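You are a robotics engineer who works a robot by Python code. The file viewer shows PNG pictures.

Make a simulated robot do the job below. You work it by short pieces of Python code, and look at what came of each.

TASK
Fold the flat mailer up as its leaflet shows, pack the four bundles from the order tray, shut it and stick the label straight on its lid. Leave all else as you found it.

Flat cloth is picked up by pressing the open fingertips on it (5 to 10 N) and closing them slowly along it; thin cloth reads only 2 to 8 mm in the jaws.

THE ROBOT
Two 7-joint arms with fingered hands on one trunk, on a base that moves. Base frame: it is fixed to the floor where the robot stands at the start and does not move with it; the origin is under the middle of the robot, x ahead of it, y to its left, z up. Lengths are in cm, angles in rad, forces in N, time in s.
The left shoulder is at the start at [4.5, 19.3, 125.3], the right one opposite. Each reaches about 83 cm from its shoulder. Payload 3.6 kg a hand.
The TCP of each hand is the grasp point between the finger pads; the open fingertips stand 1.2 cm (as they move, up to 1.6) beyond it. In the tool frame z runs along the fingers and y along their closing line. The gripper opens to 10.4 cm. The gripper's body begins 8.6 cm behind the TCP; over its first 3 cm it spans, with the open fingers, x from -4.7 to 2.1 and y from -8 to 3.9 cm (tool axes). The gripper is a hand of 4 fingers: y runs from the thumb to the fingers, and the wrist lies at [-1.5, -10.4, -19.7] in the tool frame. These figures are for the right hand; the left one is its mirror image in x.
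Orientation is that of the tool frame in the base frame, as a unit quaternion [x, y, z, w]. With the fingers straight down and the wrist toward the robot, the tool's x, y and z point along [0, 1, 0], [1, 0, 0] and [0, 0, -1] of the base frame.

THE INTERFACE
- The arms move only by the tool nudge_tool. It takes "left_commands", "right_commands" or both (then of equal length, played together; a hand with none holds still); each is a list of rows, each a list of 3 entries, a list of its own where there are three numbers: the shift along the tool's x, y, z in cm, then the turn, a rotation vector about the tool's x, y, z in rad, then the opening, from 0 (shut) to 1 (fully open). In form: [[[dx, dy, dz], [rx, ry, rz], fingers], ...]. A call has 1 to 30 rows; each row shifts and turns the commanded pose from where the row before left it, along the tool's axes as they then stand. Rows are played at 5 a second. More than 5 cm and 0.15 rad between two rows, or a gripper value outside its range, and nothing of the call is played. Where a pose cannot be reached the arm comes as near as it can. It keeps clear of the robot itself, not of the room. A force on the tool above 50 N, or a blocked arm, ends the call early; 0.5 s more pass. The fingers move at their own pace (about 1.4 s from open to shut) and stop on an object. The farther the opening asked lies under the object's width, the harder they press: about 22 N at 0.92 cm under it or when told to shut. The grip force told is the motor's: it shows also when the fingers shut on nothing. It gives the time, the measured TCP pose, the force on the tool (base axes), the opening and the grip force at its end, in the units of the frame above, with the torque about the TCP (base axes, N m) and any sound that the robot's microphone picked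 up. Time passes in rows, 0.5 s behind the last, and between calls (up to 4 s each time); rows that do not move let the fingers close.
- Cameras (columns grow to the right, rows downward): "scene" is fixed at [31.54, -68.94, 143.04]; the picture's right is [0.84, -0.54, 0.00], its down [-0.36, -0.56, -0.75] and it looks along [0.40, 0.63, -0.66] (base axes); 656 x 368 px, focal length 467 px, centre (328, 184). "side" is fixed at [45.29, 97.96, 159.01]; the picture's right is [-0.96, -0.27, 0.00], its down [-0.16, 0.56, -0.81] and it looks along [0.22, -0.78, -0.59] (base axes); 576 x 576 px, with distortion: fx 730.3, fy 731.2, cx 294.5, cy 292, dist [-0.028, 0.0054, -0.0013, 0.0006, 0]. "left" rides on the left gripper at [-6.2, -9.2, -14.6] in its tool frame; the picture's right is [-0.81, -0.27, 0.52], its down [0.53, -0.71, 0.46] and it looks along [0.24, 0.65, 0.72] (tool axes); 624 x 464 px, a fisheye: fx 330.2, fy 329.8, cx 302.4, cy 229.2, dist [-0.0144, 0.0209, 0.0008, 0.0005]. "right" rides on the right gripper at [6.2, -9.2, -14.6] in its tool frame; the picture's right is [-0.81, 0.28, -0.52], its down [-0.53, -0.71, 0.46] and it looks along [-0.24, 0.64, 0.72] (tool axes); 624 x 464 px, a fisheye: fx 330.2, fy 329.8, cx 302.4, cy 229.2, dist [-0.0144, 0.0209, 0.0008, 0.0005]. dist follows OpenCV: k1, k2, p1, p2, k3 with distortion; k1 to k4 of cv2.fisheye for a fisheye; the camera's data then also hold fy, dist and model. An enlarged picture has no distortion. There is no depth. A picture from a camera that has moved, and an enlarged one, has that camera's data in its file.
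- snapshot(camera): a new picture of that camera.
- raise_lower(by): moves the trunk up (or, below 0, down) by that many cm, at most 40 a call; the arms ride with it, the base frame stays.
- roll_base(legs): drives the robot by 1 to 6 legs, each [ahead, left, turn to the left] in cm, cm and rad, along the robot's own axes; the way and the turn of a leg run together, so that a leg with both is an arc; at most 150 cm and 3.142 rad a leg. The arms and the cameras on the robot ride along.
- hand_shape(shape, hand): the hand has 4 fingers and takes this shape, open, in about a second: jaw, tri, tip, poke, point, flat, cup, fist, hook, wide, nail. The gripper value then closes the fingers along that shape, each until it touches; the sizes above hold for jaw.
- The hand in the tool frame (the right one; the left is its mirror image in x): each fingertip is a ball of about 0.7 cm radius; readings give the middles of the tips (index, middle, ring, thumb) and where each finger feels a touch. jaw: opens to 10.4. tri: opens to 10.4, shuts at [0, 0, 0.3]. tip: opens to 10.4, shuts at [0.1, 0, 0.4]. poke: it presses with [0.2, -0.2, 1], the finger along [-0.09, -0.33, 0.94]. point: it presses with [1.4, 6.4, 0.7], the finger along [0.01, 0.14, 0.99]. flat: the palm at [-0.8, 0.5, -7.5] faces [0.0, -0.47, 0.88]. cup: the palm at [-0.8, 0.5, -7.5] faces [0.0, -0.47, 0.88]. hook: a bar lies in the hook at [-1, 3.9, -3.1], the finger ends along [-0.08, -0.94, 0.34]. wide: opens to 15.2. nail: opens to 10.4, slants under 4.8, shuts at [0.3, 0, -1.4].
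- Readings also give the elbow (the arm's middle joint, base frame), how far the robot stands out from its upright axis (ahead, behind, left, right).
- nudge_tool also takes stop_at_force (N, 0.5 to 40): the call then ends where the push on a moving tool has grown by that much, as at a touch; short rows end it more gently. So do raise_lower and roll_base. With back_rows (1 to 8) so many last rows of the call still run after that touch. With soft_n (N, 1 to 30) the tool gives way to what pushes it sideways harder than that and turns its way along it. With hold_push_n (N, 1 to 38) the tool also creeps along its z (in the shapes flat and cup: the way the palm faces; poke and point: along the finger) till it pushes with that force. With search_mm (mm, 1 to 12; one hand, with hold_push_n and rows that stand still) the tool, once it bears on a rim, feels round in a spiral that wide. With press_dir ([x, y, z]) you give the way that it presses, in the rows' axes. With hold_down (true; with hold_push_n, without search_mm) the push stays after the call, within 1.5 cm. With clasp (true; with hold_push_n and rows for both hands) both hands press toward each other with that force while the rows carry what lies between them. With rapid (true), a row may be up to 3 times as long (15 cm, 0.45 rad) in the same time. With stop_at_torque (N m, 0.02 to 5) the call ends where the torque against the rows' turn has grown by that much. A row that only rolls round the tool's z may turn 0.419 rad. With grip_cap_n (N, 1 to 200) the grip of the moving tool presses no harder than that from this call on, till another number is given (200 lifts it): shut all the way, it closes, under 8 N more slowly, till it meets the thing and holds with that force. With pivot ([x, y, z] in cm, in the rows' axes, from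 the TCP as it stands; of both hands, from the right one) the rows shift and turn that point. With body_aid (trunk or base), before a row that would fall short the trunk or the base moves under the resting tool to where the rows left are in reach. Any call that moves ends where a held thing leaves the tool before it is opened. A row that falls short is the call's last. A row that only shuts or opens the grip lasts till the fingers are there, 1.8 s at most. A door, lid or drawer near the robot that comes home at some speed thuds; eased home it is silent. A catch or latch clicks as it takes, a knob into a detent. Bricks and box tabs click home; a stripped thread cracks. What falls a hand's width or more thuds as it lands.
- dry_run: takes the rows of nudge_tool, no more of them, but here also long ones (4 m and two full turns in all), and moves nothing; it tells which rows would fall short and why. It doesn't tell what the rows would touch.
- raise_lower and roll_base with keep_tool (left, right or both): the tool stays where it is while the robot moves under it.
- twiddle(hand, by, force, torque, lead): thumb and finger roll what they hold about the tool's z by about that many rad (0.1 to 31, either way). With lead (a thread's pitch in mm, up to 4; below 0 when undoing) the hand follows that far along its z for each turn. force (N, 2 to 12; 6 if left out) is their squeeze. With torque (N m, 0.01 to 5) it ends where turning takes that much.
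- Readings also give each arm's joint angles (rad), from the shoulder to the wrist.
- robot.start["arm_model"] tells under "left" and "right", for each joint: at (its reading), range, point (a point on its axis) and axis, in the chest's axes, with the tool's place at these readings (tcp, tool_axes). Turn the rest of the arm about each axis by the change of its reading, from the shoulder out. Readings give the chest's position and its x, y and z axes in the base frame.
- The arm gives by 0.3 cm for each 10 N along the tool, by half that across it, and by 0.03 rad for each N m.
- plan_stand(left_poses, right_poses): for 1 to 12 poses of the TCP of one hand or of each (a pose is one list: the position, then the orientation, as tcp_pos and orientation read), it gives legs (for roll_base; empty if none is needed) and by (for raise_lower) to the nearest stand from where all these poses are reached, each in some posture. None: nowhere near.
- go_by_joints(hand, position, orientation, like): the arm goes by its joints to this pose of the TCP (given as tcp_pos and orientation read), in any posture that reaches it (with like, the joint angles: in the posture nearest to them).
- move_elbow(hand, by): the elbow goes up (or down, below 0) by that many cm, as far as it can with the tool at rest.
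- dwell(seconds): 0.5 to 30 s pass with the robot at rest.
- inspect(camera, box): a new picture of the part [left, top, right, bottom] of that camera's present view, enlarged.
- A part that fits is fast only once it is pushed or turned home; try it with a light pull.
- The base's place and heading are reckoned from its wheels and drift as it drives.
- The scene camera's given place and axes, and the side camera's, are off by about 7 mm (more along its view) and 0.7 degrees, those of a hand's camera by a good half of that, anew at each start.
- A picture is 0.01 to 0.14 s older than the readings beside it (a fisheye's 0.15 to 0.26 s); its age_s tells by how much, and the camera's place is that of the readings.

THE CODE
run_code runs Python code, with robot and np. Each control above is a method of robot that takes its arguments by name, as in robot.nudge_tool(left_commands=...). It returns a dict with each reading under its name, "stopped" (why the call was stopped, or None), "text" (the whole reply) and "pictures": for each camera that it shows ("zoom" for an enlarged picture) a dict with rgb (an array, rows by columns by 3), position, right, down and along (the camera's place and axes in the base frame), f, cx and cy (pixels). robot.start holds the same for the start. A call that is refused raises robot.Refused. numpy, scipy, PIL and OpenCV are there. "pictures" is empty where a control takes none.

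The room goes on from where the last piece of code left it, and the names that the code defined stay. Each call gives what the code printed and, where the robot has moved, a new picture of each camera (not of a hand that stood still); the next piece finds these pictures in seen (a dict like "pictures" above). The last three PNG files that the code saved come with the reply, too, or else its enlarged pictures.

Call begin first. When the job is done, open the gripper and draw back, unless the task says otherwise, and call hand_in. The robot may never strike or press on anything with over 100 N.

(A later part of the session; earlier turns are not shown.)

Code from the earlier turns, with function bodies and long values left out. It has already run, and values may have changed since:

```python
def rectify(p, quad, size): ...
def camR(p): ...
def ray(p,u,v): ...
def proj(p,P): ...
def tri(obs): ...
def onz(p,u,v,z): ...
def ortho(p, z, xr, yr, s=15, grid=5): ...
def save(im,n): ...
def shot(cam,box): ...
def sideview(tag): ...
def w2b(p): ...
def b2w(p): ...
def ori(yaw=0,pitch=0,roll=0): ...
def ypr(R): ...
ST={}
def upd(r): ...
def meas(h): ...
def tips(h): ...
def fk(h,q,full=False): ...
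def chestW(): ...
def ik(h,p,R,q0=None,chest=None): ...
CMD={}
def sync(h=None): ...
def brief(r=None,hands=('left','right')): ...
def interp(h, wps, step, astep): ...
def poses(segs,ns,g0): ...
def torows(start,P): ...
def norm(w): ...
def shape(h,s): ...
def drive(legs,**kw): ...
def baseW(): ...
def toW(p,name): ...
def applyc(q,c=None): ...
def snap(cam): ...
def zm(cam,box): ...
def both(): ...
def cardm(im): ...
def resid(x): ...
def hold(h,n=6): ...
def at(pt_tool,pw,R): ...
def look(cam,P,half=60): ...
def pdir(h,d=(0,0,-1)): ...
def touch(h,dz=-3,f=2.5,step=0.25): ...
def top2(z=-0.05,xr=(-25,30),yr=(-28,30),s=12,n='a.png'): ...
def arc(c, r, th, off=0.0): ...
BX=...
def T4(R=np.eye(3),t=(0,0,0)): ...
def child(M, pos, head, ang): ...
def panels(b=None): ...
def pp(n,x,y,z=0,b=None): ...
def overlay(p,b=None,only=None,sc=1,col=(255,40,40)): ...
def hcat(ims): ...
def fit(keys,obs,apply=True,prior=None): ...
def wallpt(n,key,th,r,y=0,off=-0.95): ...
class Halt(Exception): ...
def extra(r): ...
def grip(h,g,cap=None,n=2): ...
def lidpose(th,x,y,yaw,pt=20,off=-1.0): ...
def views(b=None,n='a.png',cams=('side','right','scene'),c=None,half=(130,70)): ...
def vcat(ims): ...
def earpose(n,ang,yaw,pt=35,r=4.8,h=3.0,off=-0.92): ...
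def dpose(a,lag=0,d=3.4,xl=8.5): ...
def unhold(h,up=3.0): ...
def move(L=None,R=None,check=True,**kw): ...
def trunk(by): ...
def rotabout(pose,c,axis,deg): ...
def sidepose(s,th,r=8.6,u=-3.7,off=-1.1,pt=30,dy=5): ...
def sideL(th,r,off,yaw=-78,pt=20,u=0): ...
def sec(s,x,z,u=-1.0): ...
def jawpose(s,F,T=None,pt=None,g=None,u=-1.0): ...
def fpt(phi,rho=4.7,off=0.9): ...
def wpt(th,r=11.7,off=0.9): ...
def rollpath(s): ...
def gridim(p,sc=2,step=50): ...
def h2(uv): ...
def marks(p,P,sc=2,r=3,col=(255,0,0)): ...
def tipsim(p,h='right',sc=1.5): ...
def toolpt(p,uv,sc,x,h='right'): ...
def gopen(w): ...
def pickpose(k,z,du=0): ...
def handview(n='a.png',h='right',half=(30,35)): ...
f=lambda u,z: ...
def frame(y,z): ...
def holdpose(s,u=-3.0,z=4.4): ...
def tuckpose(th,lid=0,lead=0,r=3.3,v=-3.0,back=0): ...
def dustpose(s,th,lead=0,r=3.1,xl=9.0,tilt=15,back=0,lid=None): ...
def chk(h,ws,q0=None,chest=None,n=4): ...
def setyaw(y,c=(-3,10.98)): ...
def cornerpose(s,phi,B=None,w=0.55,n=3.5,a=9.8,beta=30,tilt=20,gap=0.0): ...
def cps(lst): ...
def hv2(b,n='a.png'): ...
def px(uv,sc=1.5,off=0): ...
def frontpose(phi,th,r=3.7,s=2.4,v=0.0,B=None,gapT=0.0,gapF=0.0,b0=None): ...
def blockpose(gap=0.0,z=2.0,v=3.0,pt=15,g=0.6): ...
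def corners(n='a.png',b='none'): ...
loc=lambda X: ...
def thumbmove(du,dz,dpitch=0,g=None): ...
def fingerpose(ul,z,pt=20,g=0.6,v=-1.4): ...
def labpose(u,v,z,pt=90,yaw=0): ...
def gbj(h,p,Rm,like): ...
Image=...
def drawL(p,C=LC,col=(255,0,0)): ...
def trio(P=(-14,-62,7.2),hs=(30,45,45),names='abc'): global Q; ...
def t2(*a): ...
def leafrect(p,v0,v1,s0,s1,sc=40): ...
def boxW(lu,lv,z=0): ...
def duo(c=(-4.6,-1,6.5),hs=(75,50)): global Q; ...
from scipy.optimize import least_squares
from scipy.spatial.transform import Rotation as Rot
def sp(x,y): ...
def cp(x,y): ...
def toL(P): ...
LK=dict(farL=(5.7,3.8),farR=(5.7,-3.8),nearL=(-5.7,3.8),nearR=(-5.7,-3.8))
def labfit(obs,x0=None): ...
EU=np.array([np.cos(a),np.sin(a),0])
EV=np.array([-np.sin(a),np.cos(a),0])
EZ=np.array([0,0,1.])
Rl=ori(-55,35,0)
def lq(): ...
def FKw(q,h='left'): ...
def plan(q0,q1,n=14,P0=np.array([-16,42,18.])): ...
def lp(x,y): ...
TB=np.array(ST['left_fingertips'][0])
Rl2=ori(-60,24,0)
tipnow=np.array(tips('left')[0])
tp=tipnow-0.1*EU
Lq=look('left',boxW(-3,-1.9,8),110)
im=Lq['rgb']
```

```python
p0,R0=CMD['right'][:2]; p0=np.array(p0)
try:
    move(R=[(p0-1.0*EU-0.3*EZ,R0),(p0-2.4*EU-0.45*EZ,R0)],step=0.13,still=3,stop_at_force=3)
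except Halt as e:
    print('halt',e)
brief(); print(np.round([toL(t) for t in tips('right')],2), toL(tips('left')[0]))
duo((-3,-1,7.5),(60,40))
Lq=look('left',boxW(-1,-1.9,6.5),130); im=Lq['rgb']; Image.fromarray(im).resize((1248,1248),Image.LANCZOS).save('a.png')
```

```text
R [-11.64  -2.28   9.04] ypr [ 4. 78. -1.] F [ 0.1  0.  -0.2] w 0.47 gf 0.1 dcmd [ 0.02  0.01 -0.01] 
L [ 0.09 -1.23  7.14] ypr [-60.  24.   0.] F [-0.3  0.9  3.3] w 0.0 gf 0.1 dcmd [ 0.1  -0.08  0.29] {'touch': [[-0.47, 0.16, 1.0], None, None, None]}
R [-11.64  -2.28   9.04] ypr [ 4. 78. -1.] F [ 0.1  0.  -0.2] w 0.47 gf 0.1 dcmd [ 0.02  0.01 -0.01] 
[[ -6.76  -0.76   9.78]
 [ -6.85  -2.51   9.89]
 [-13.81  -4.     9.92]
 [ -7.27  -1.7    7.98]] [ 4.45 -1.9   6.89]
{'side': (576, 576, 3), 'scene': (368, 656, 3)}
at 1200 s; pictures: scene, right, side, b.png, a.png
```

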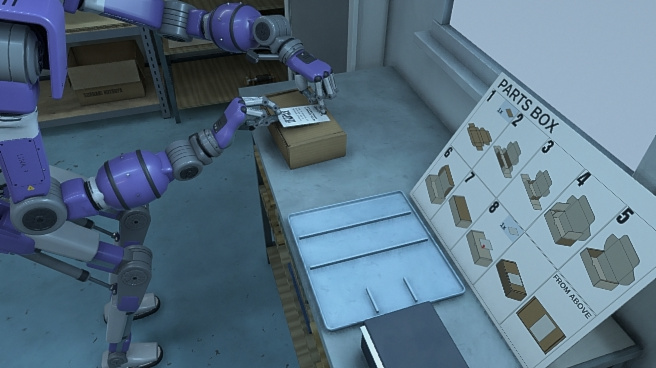

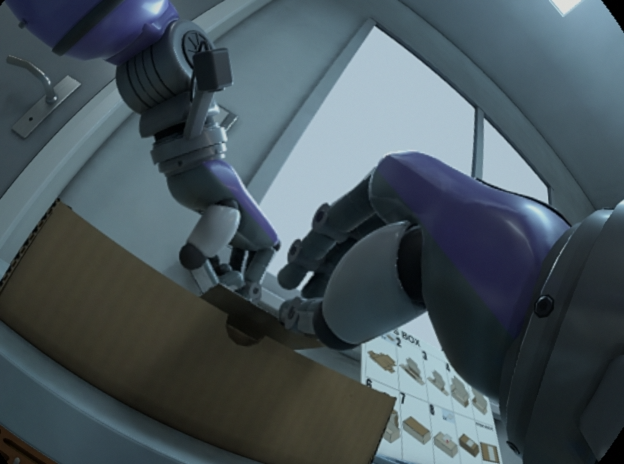

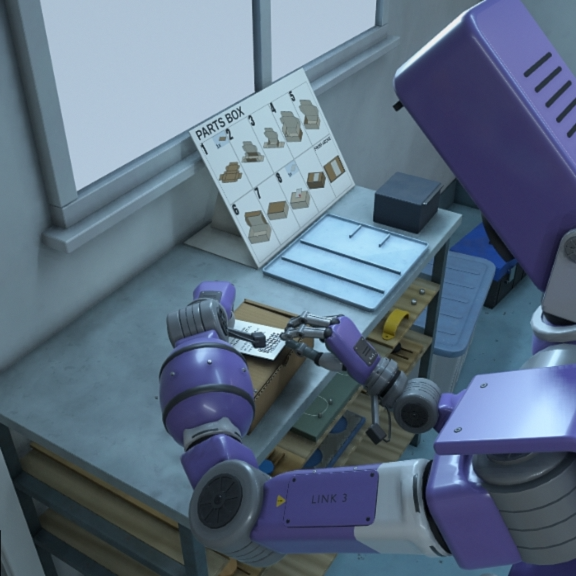

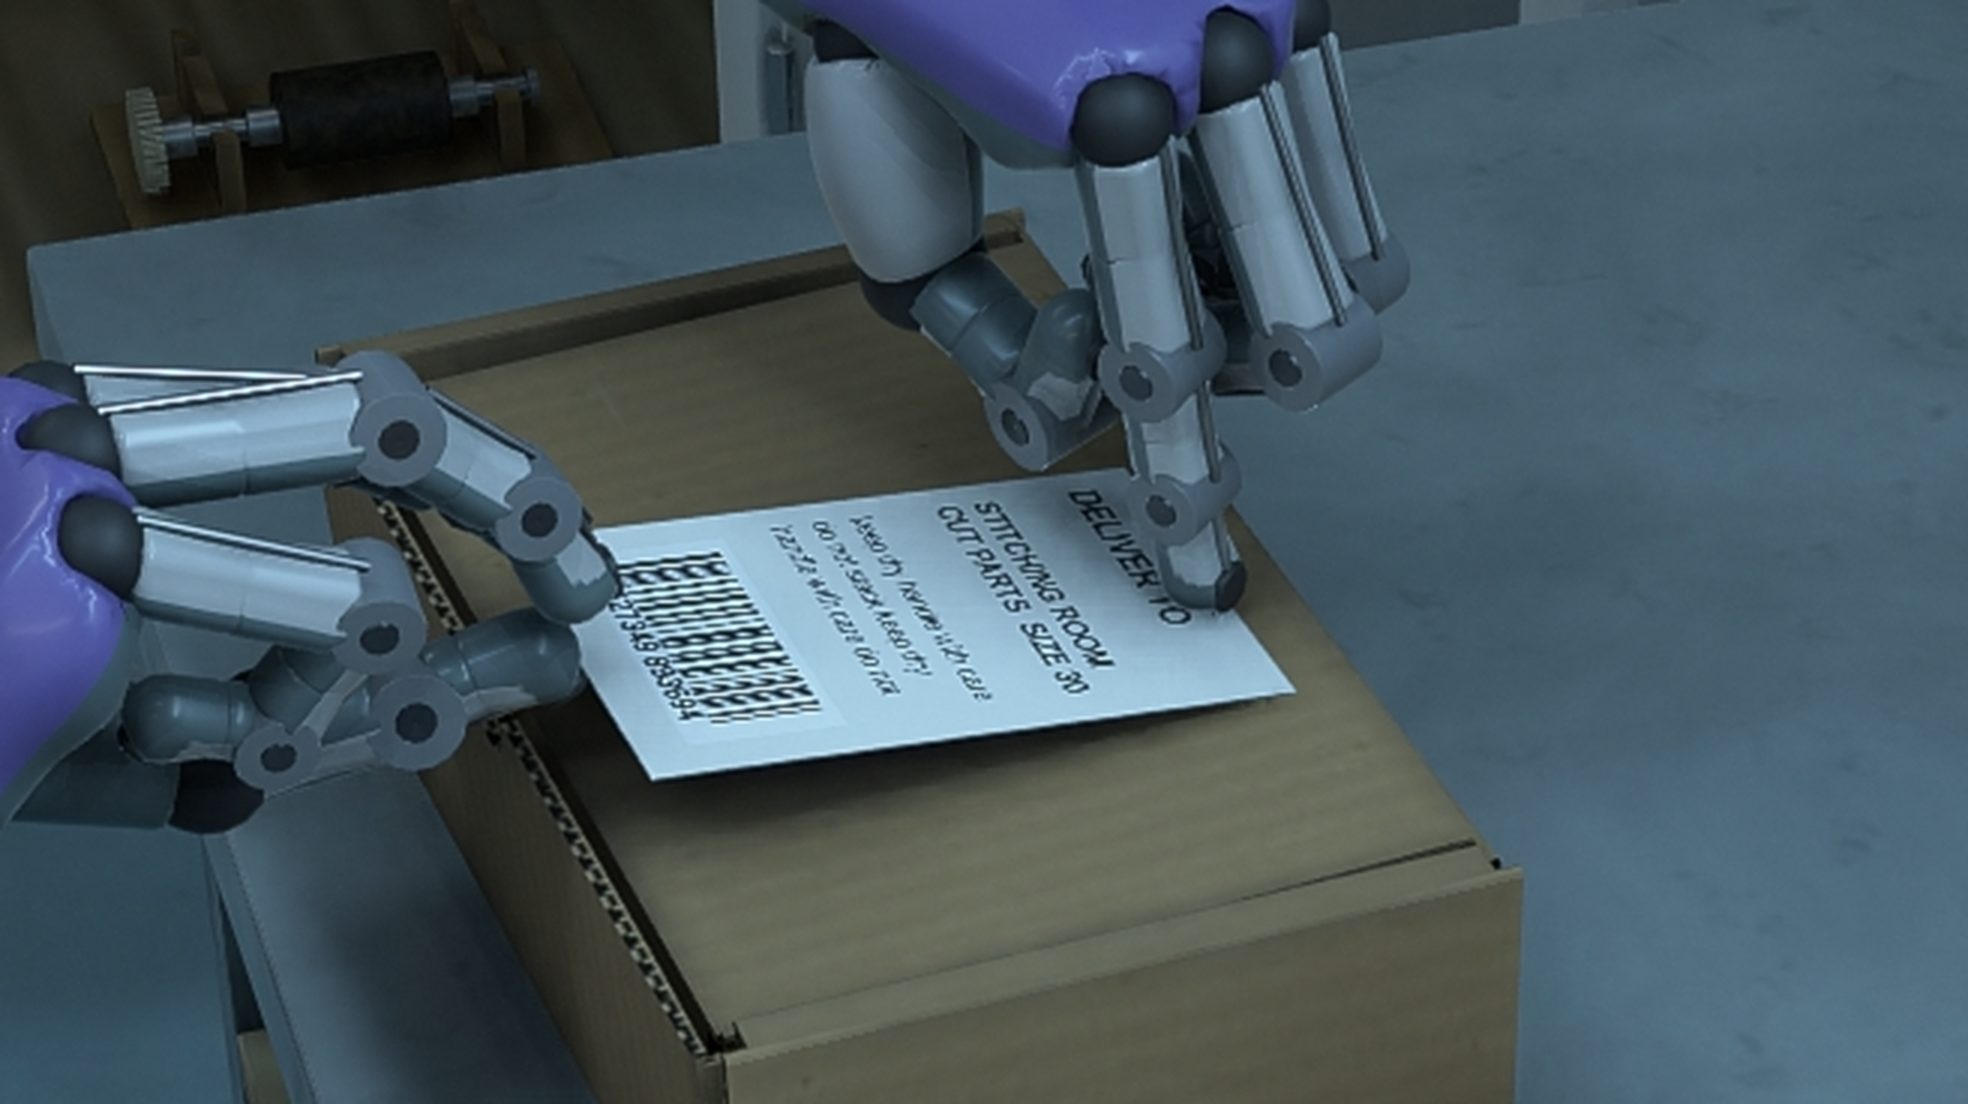

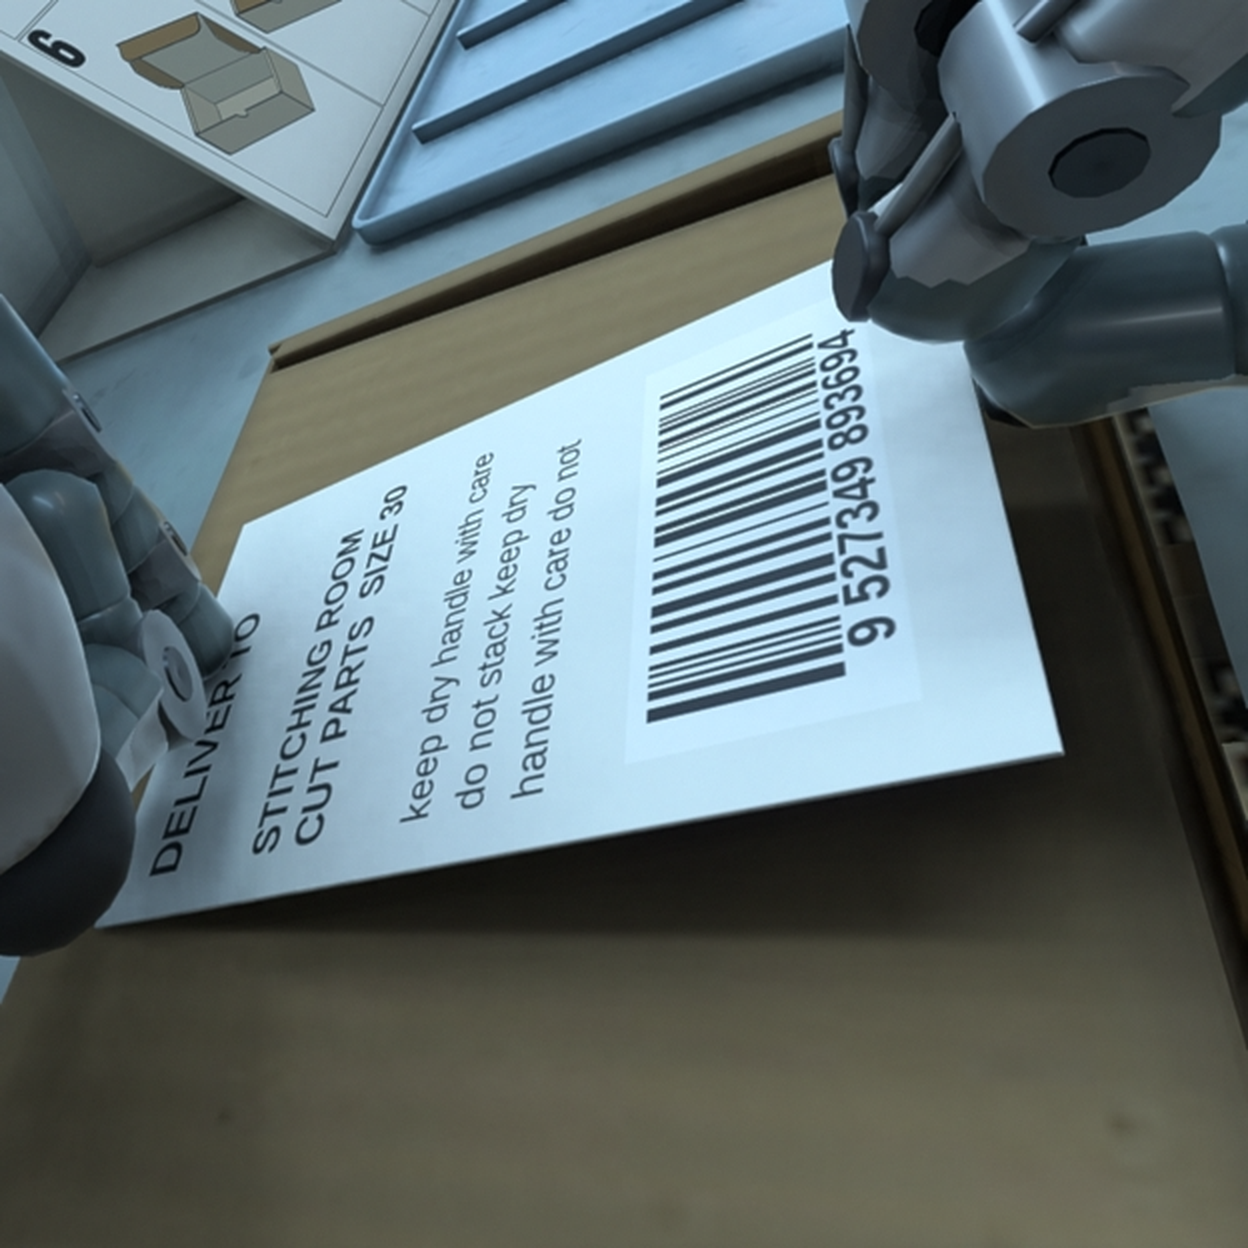

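```python
S,C=Q['side'],Q['scene']
print('scene farR',[toL(onz(*cp(1296,692),z)) for z in (6.2,6.33,6.5)])
print('scene nearR',[toL(onz(*cp(652,779),z)) for z in (7.0,7.5,8)])
print('left farL/farR',[toL(onz(*lp(*xy),6.33)) for xy in [(97,929),(244,525)]])
print('left nearL',[toL(onz(*lp(1063,753),z)) for z in (7.0,7.5,8)])
Rq=look('right',boxW(-5.5,-1.9,7.5),70); Image.fromarray(Rq['rgb']).resize((1248,1248),Image.LANCZOS).save('a.png')
Sq=look('side',boxW(-5.5,-1.9,7.5),40); Image.fromarray(Sq['rgb']).resize((1152,1152),Image.LANCZOS).save('b.png')
Lz=look('left',boxW(-6.3,-1.9,7.5),45); Image.fromarray(Lz['rgb']).resize((1248,1248),Image.LANCZOS).save('c.png')
```

```text
scene farR [array([ 5.43, -5.1 ,  6.2 ]), array([ 5.35, -5.28,  6.33]), array([ 5.25, -5.51,  6.5 ])]
scene nearR [array([-5.72, -4.62,  7.  ]), array([-5.93, -5.32,  7.5 ]), array([-6.13, -6.02,  8.  ])]
left farL/farR [array([4.52, 2.71, 6.33]), array([ 4.65, -4.81,  6.33])]
left nearL [array([-6.5,  2.2,  7. ]), array([-6.57,  2.57,  7.5 ]), array([-6.65,  2.94,  8.  ])]
at 1200 s; pictures: a.png, b.png, c.png
```

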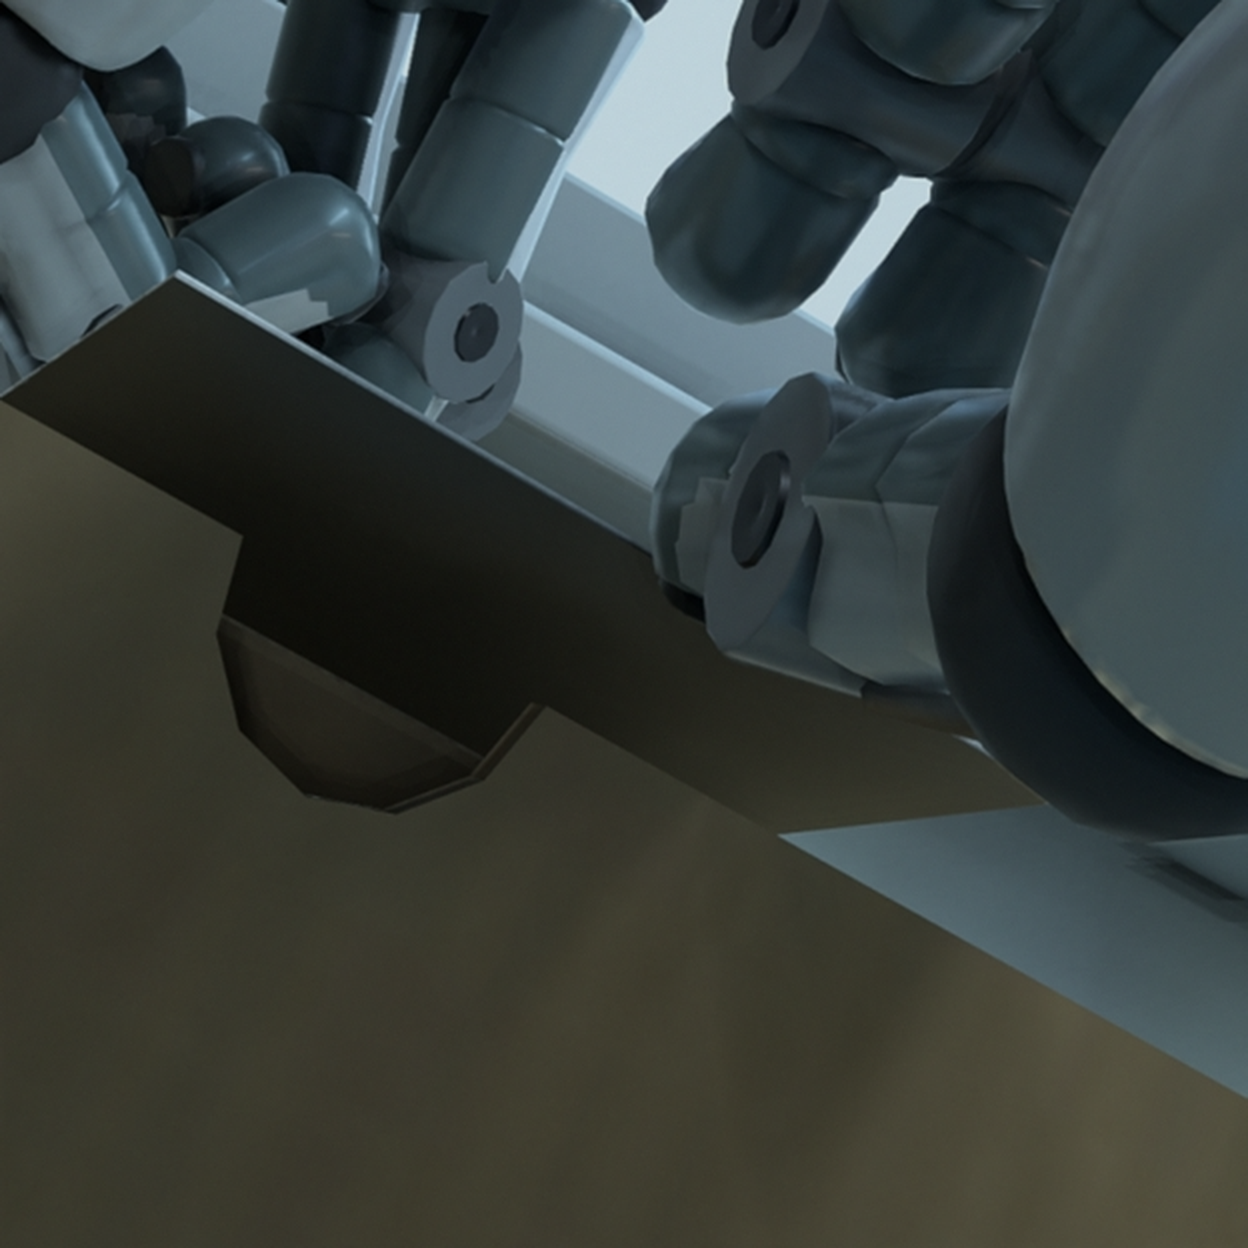

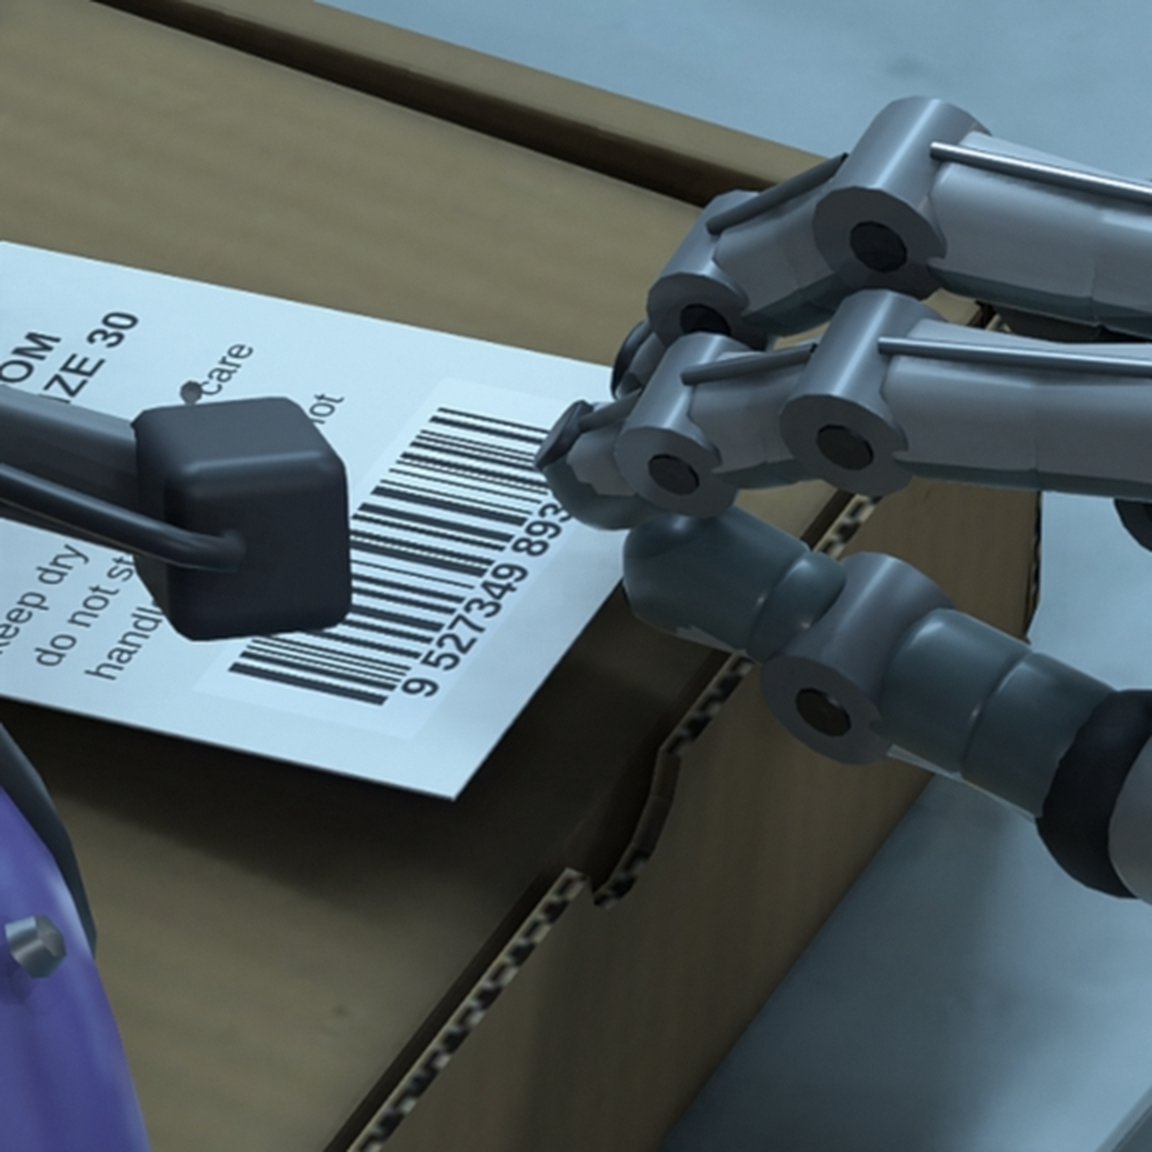

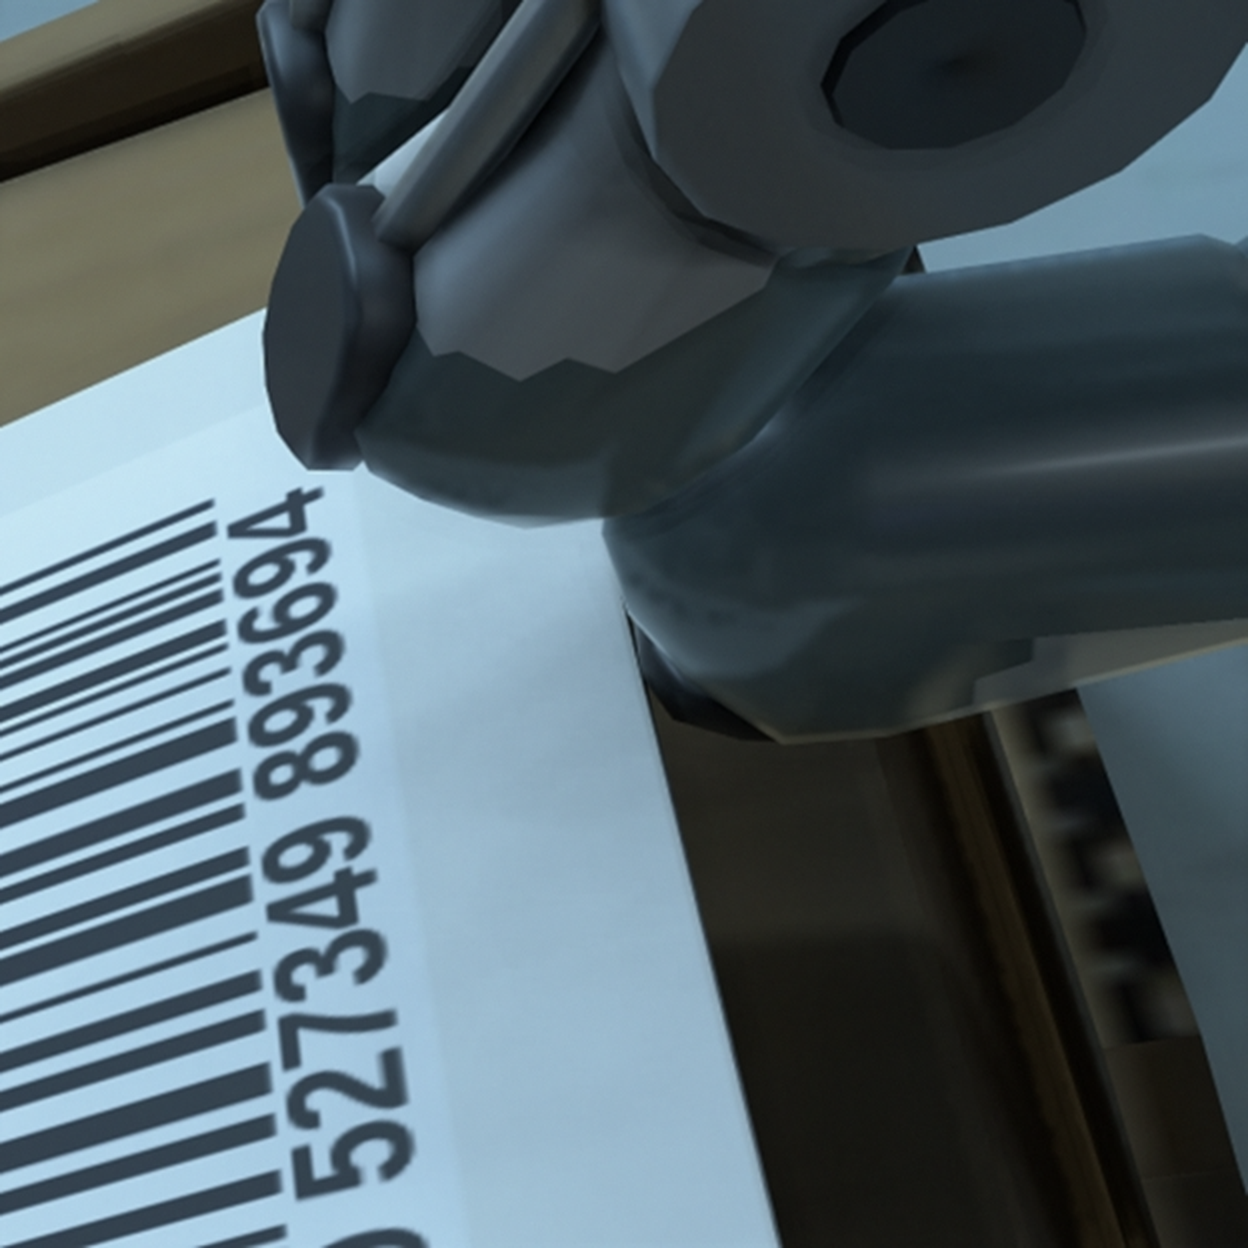

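```python
def z2(p,x,y,f=2): return (p,(x+0.5)/f-0.5,(y+0.5)/f-0.5)
def labfit2(obs,lines=(),zfar=None):
    def pts(x): 
        Rm=Rot.from_euler('ZYX',x[3:6],degrees=True).as_matrix()
        return {k:x[:3]+Rm@np.array([a,b,0]) for k,(a,b) in LK.items()}
    def res(x):
        P=pts(x); r=[np.array(proj(p,P[k])).reshape(2)-np.array([u,v]) for k,(p,u,v) in obs]
        for (k1,k2),(p,u,v) in lines:
            a=np.array(proj(p,P[k1])).reshape(2); b=np.array(proj(p,P[k2])).reshape(2); d=(b-a)/np.linalg.norm(b-a); w=np.array([u,v])-a
            r.append([d[0]*w[1]-d[1]*w[0]])
        if zfar: r.append([(P['farL'][2]-zfar)*30,(P['farR'][2]-zfar)*30])
        return np.concatenate(r)
    r=least_squares(res,np.array([-4.5,-2.3,7,4,5,0.]))
    P=pts(r.x)
    print('centre',toL(r.x[:3]),'yaw-box',round(r.x[3]-BX['yaw'],2),'tilt',round(r.x[4],2),'roll',round(r.x[5],2),'res',np.round(r.fun,1))
    for k in P: print(' ',k,toL(P[k]))
    return r.x,P
x,LP=labfit2([('farR',cp(1296,692)),('nearR',cp(652,779)),('nearL',z2(Sq,454,800))],
 [(('farL','nearL'),cp(1120,469)),(('farL','nearL'),cp(600,528)),(('farL','nearL'),z2(Sq,0,697)),(('farR','nearR'),z2(Sq,0,241)),(('farR','nearR'),z2(Sq,610,365)),(('nearL','nearR'),z2(Sq,620,582))],zfar=6.33)
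```

```text
centre [-0.39 -1.59  6.97] yaw-box 0.88 tilt 6.46 roll -0.12 res [-0.1  0.  -0.4 -0.3  0.2 -0.3 -0.   0.7  0.  -0.  -0.5  0.3 -0.2  0.3]
  farL [5.22 2.3  6.32]
  farR [ 5.34 -5.3   6.34]
  nearL [-6.11  2.12  7.61]
  nearR [-5.99 -5.48  7.62]
at 1200 s; pictures: none, as the robot has not moved
```

```python
pr_,Rr_=CMD['right'][:2]; pr_=np.array(pr_)
hold('left',2)
sync()
pl_,Rl_=CMD['left'][:2]; pl_=np.array(pl_); pr_,Rr_=CMD['right'][:2]; pr_=np.array(pr_)
try:
    move(L=(pl_+0.45*EU-0.42*EV,Rl_),R=(pr_+0.45*EU-0.24*EV,Rr_),step=0.08,still=2)
except Halt as e: print('halt',e)
brief(); print(np.round([toL(t) for t in tips('right')],2), toL(tips('left')[0]))
duo((-3,-1,7.5),(60,40))
Sq=look('side',boxW(-5.5,-1.9,7.5),40); Image.fromarray(Sq['rgb']).resize((1152,1152),Image.LANCZOS).save('a.png')
Lq=look('left',boxW(-1,-1.9,6.5),130); im=Lq['rgb']; Image.fromarray(im).resize((1248,1248),Image.LANCZOS).save('c.png')
```

```text
L [ 0.08 -1.25  7.13] ypr [-60.  24.   0.] F [ 0. -0.  2.] w 0.0 gf 0.1 dcmd [0. 0. 0.] {'touch': [[-0.38, 0.28, 1.09], None, None, None]}
L [ 0.66 -1.66  7.26] ypr [-60.  24.   0.] F [-0.2  0.   0.6] w 0.0 gf 0.0 dcmd [-0.1   0.03 -0.13] {'touch': [[-0.14, -0.21, 0.84], None, None, None]}
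R [-11.2   -2.63   9.  ] ypr [ 4. 78. -1.] F [ 0.3 -0.  -0. ] w 0.72 gf 0.0 dcmd [0.04 0.15 0.04] 
L [ 0.66 -1.66  7.26] ypr [-60.  24.   0.] F [-0.2  0.   0.6] w 0.0 gf 0.0 dcmd [-0.1   0.03 -0.13] {'touch': [[-0.14, -0.21, 0.84], None, None, None]}
R [-11.2   -2.63   9.  ] ypr [ 4. 78. -1.] F [ 0.3 -0.  -0. ] w 0.72 gf 0.0 dcmd [0.04 0.15 0.04] 
[[ -6.34  -1.2    9.85]
 [ -6.34  -2.82   9.96]
 [-12.61  -4.44   9.49]
 [ -6.81  -2.04   7.93]] [ 4.89 -2.23  7.01]
{'side': (576, 576, 3), 'scene': (368, 656, 3)}
at 1204 s; pictures: scene, right, left, side, b.png, a.png, c.png
```

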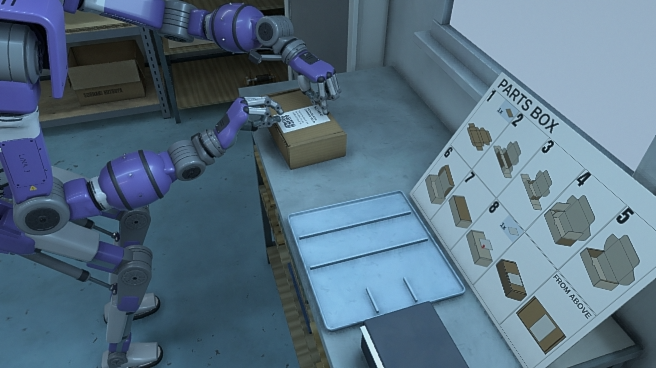

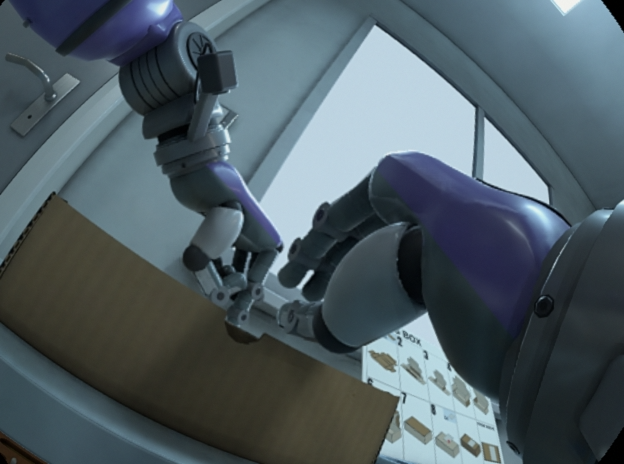

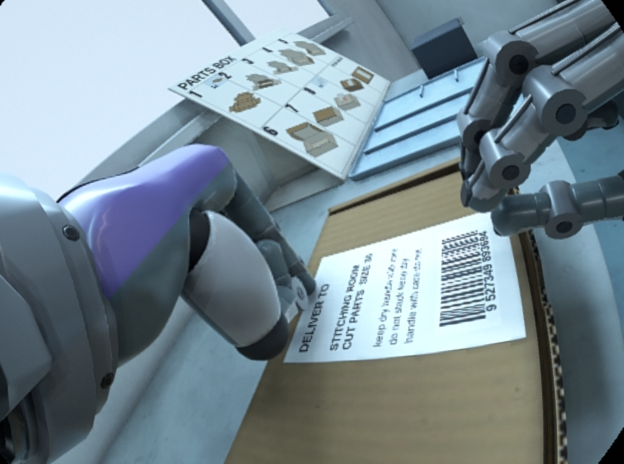

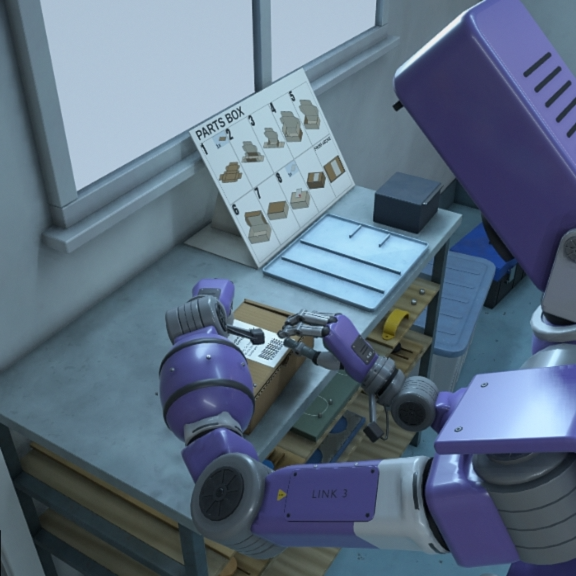

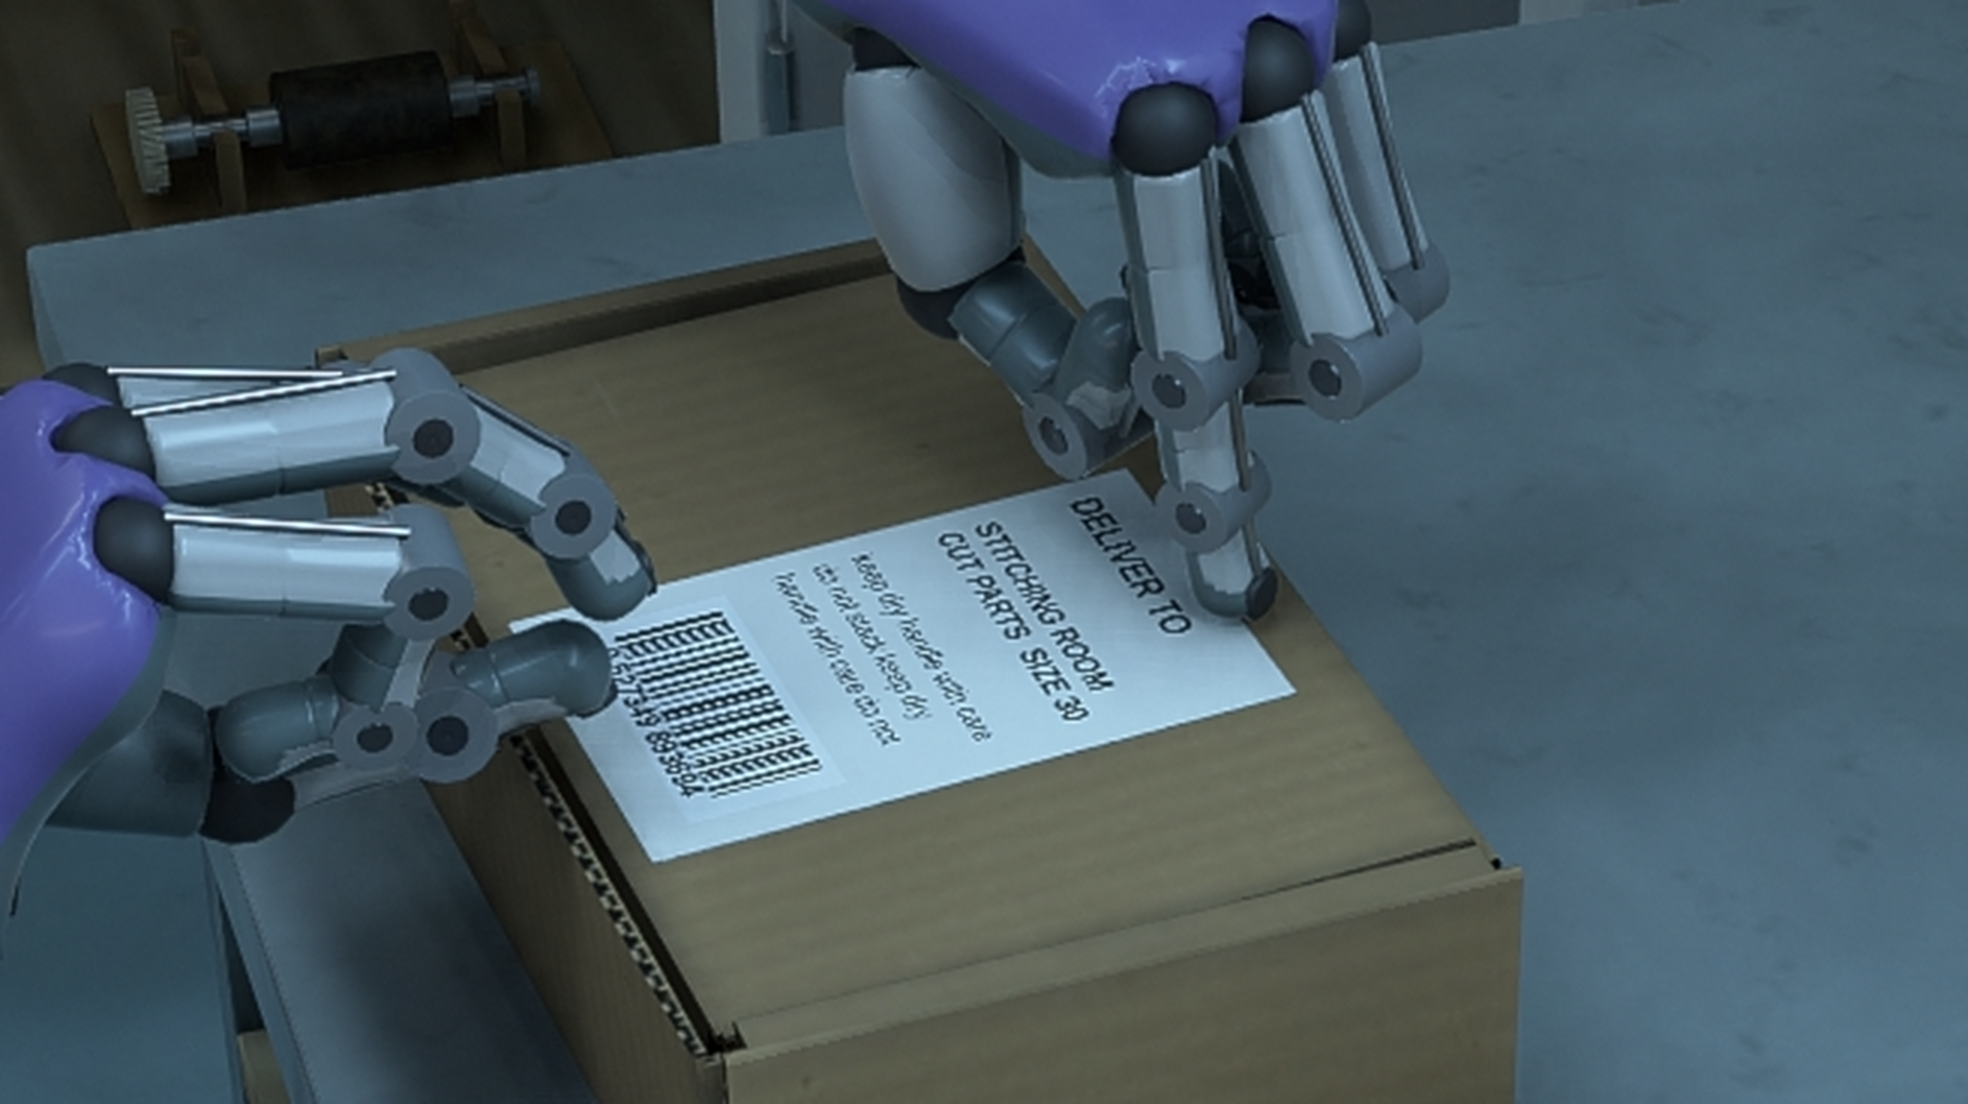

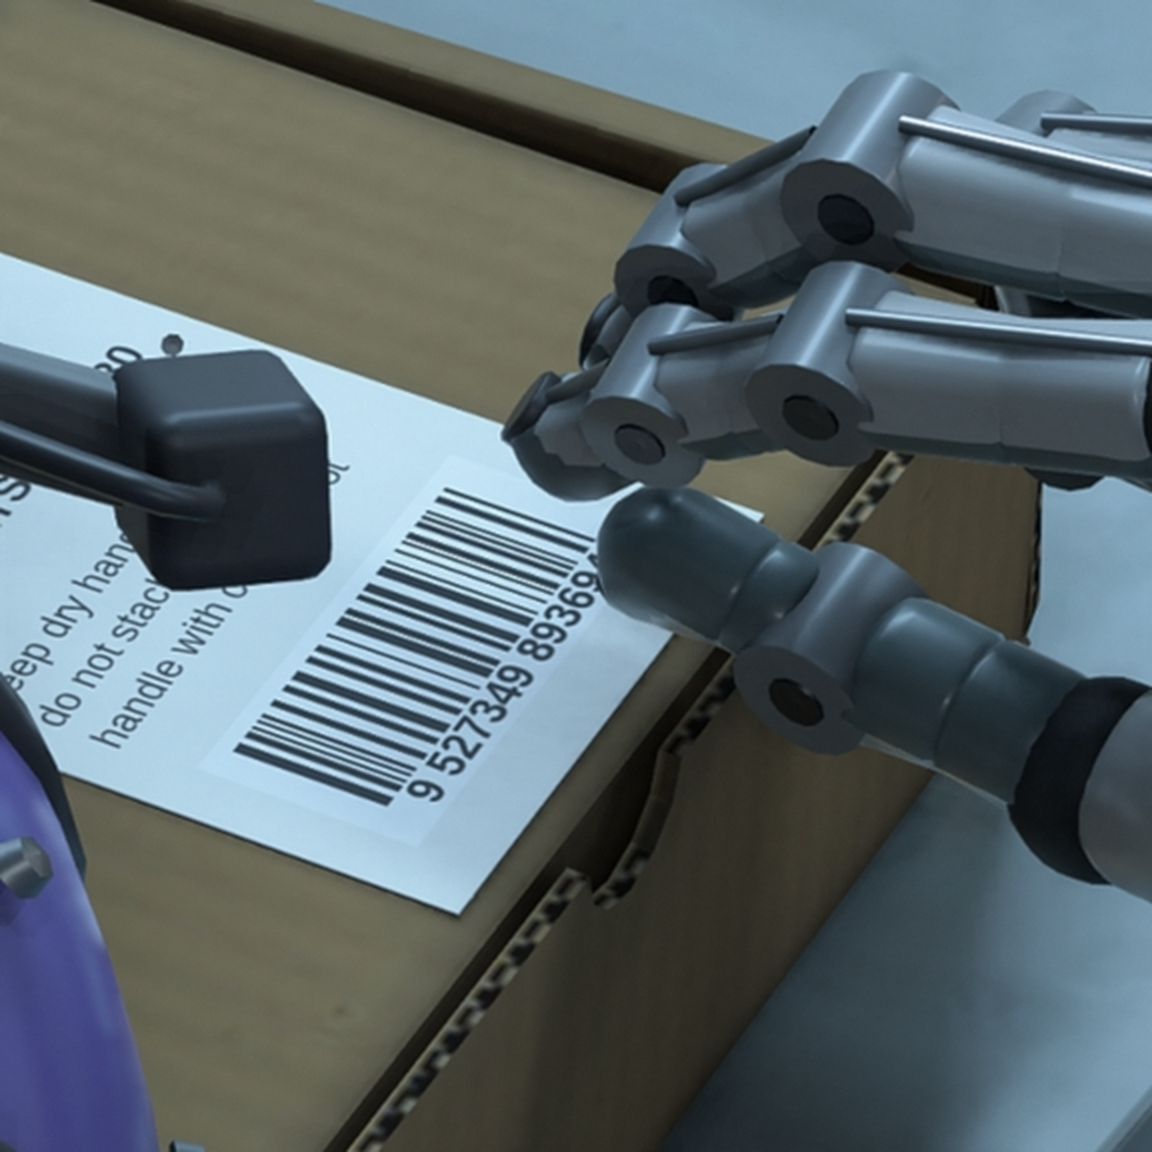

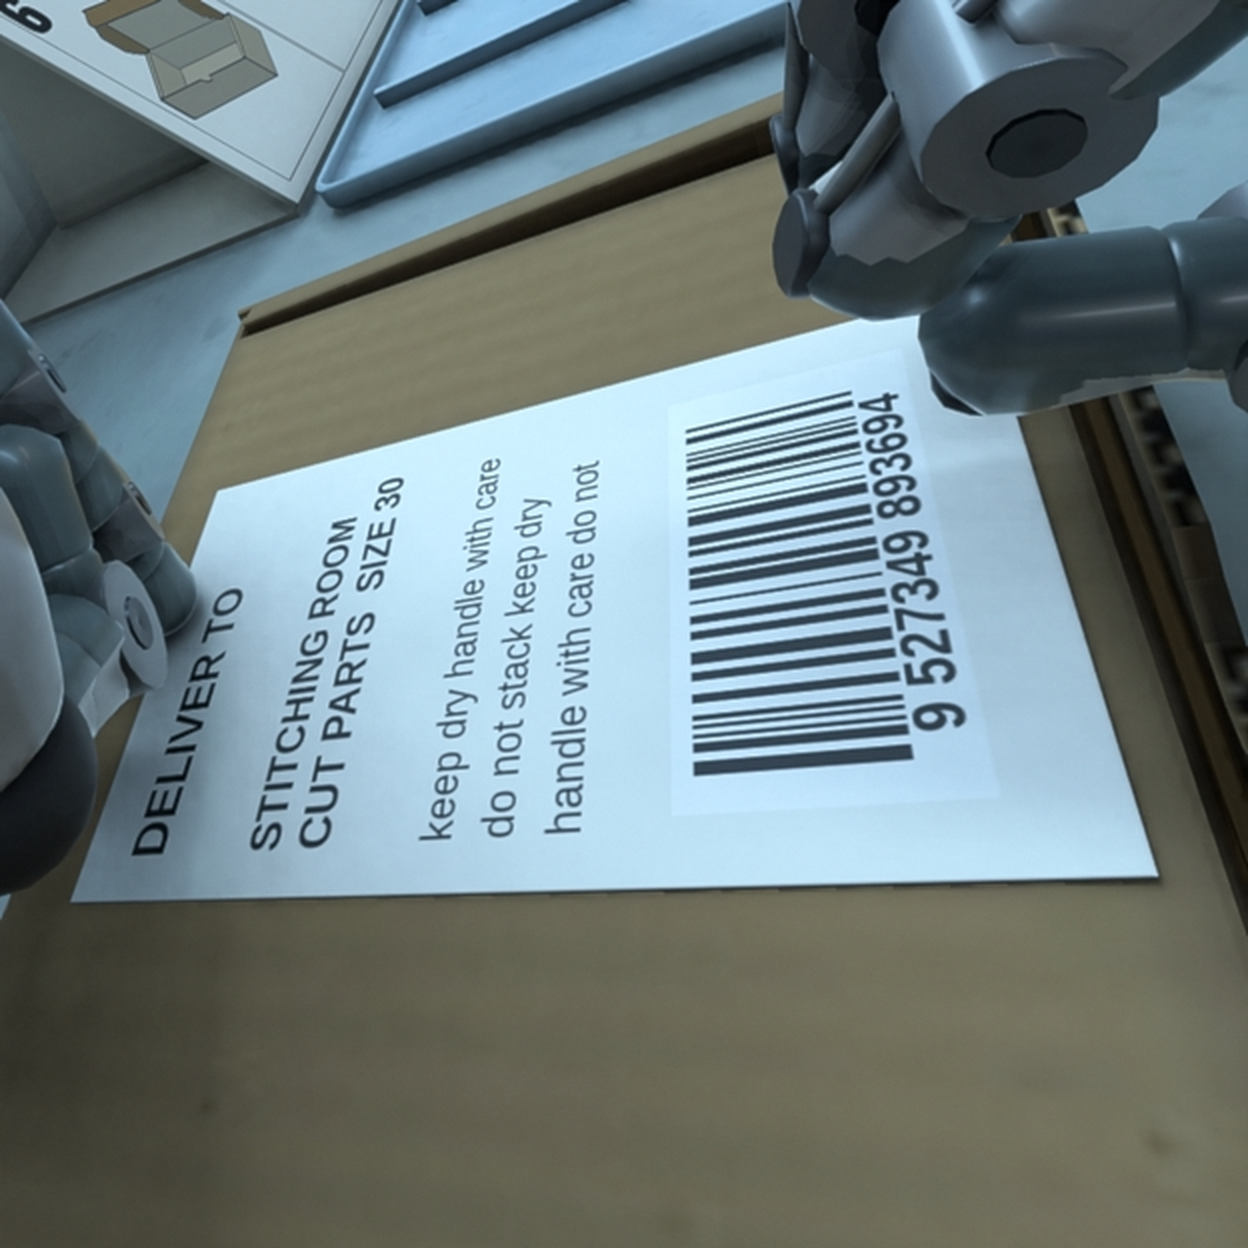

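```python
pr_,Rr_=CMD['right'][:2]; pr_=np.array(pr_); pl_,Rl_=CMD['left'][:2]; pl_=np.array(pl_)
try:
    move(L=(pl_+3*EZ,Rl_),R=(pr_-1.0*EU+2.0*EZ,Rr_),step=0.4)
except Halt as e:
    print('halt',e); sync()
move(L=(np.array([2,19,13.]),Rl),R=(np.array([-24,-12,13.]),ori(0,75,0)),step=2)
duo((-4.4,-0.5,5.5),(85,55))
```

```text
L [ 0.76 -1.52 10.06] ypr [-60.  24.   0.] F [0.1 0.1 0.2] w 0.0 gf 0.0 dcmd [-0.19 -0.11  0.07] 
R [-12.14  -2.62  10.9 ] ypr [ 4. 78. -1.] F [-0.4  0.5 -0.5] w 0.72 gf 0.0 dcmd [-0.02  0.05  0.14] 
L [ 1.98 18.88 12.88] ypr [-55.  35.  -0.] F [-0.4 -0.2  0.6] w 0.0 gf 0.0 dcmd [0.02 0.12 0.12] 
R [-23.93 -12.03  12.99] ypr [-0. 75.  0.] F [-0.3  0.2  0.1] w 0.72 gf 0.1 dcmd [-0.07  0.03  0.01] 
{'side': (576, 576, 3), 'scene': (368, 656, 3)}
at 1209 s; pictures: scene, right, left, side, a.png, b.png
```

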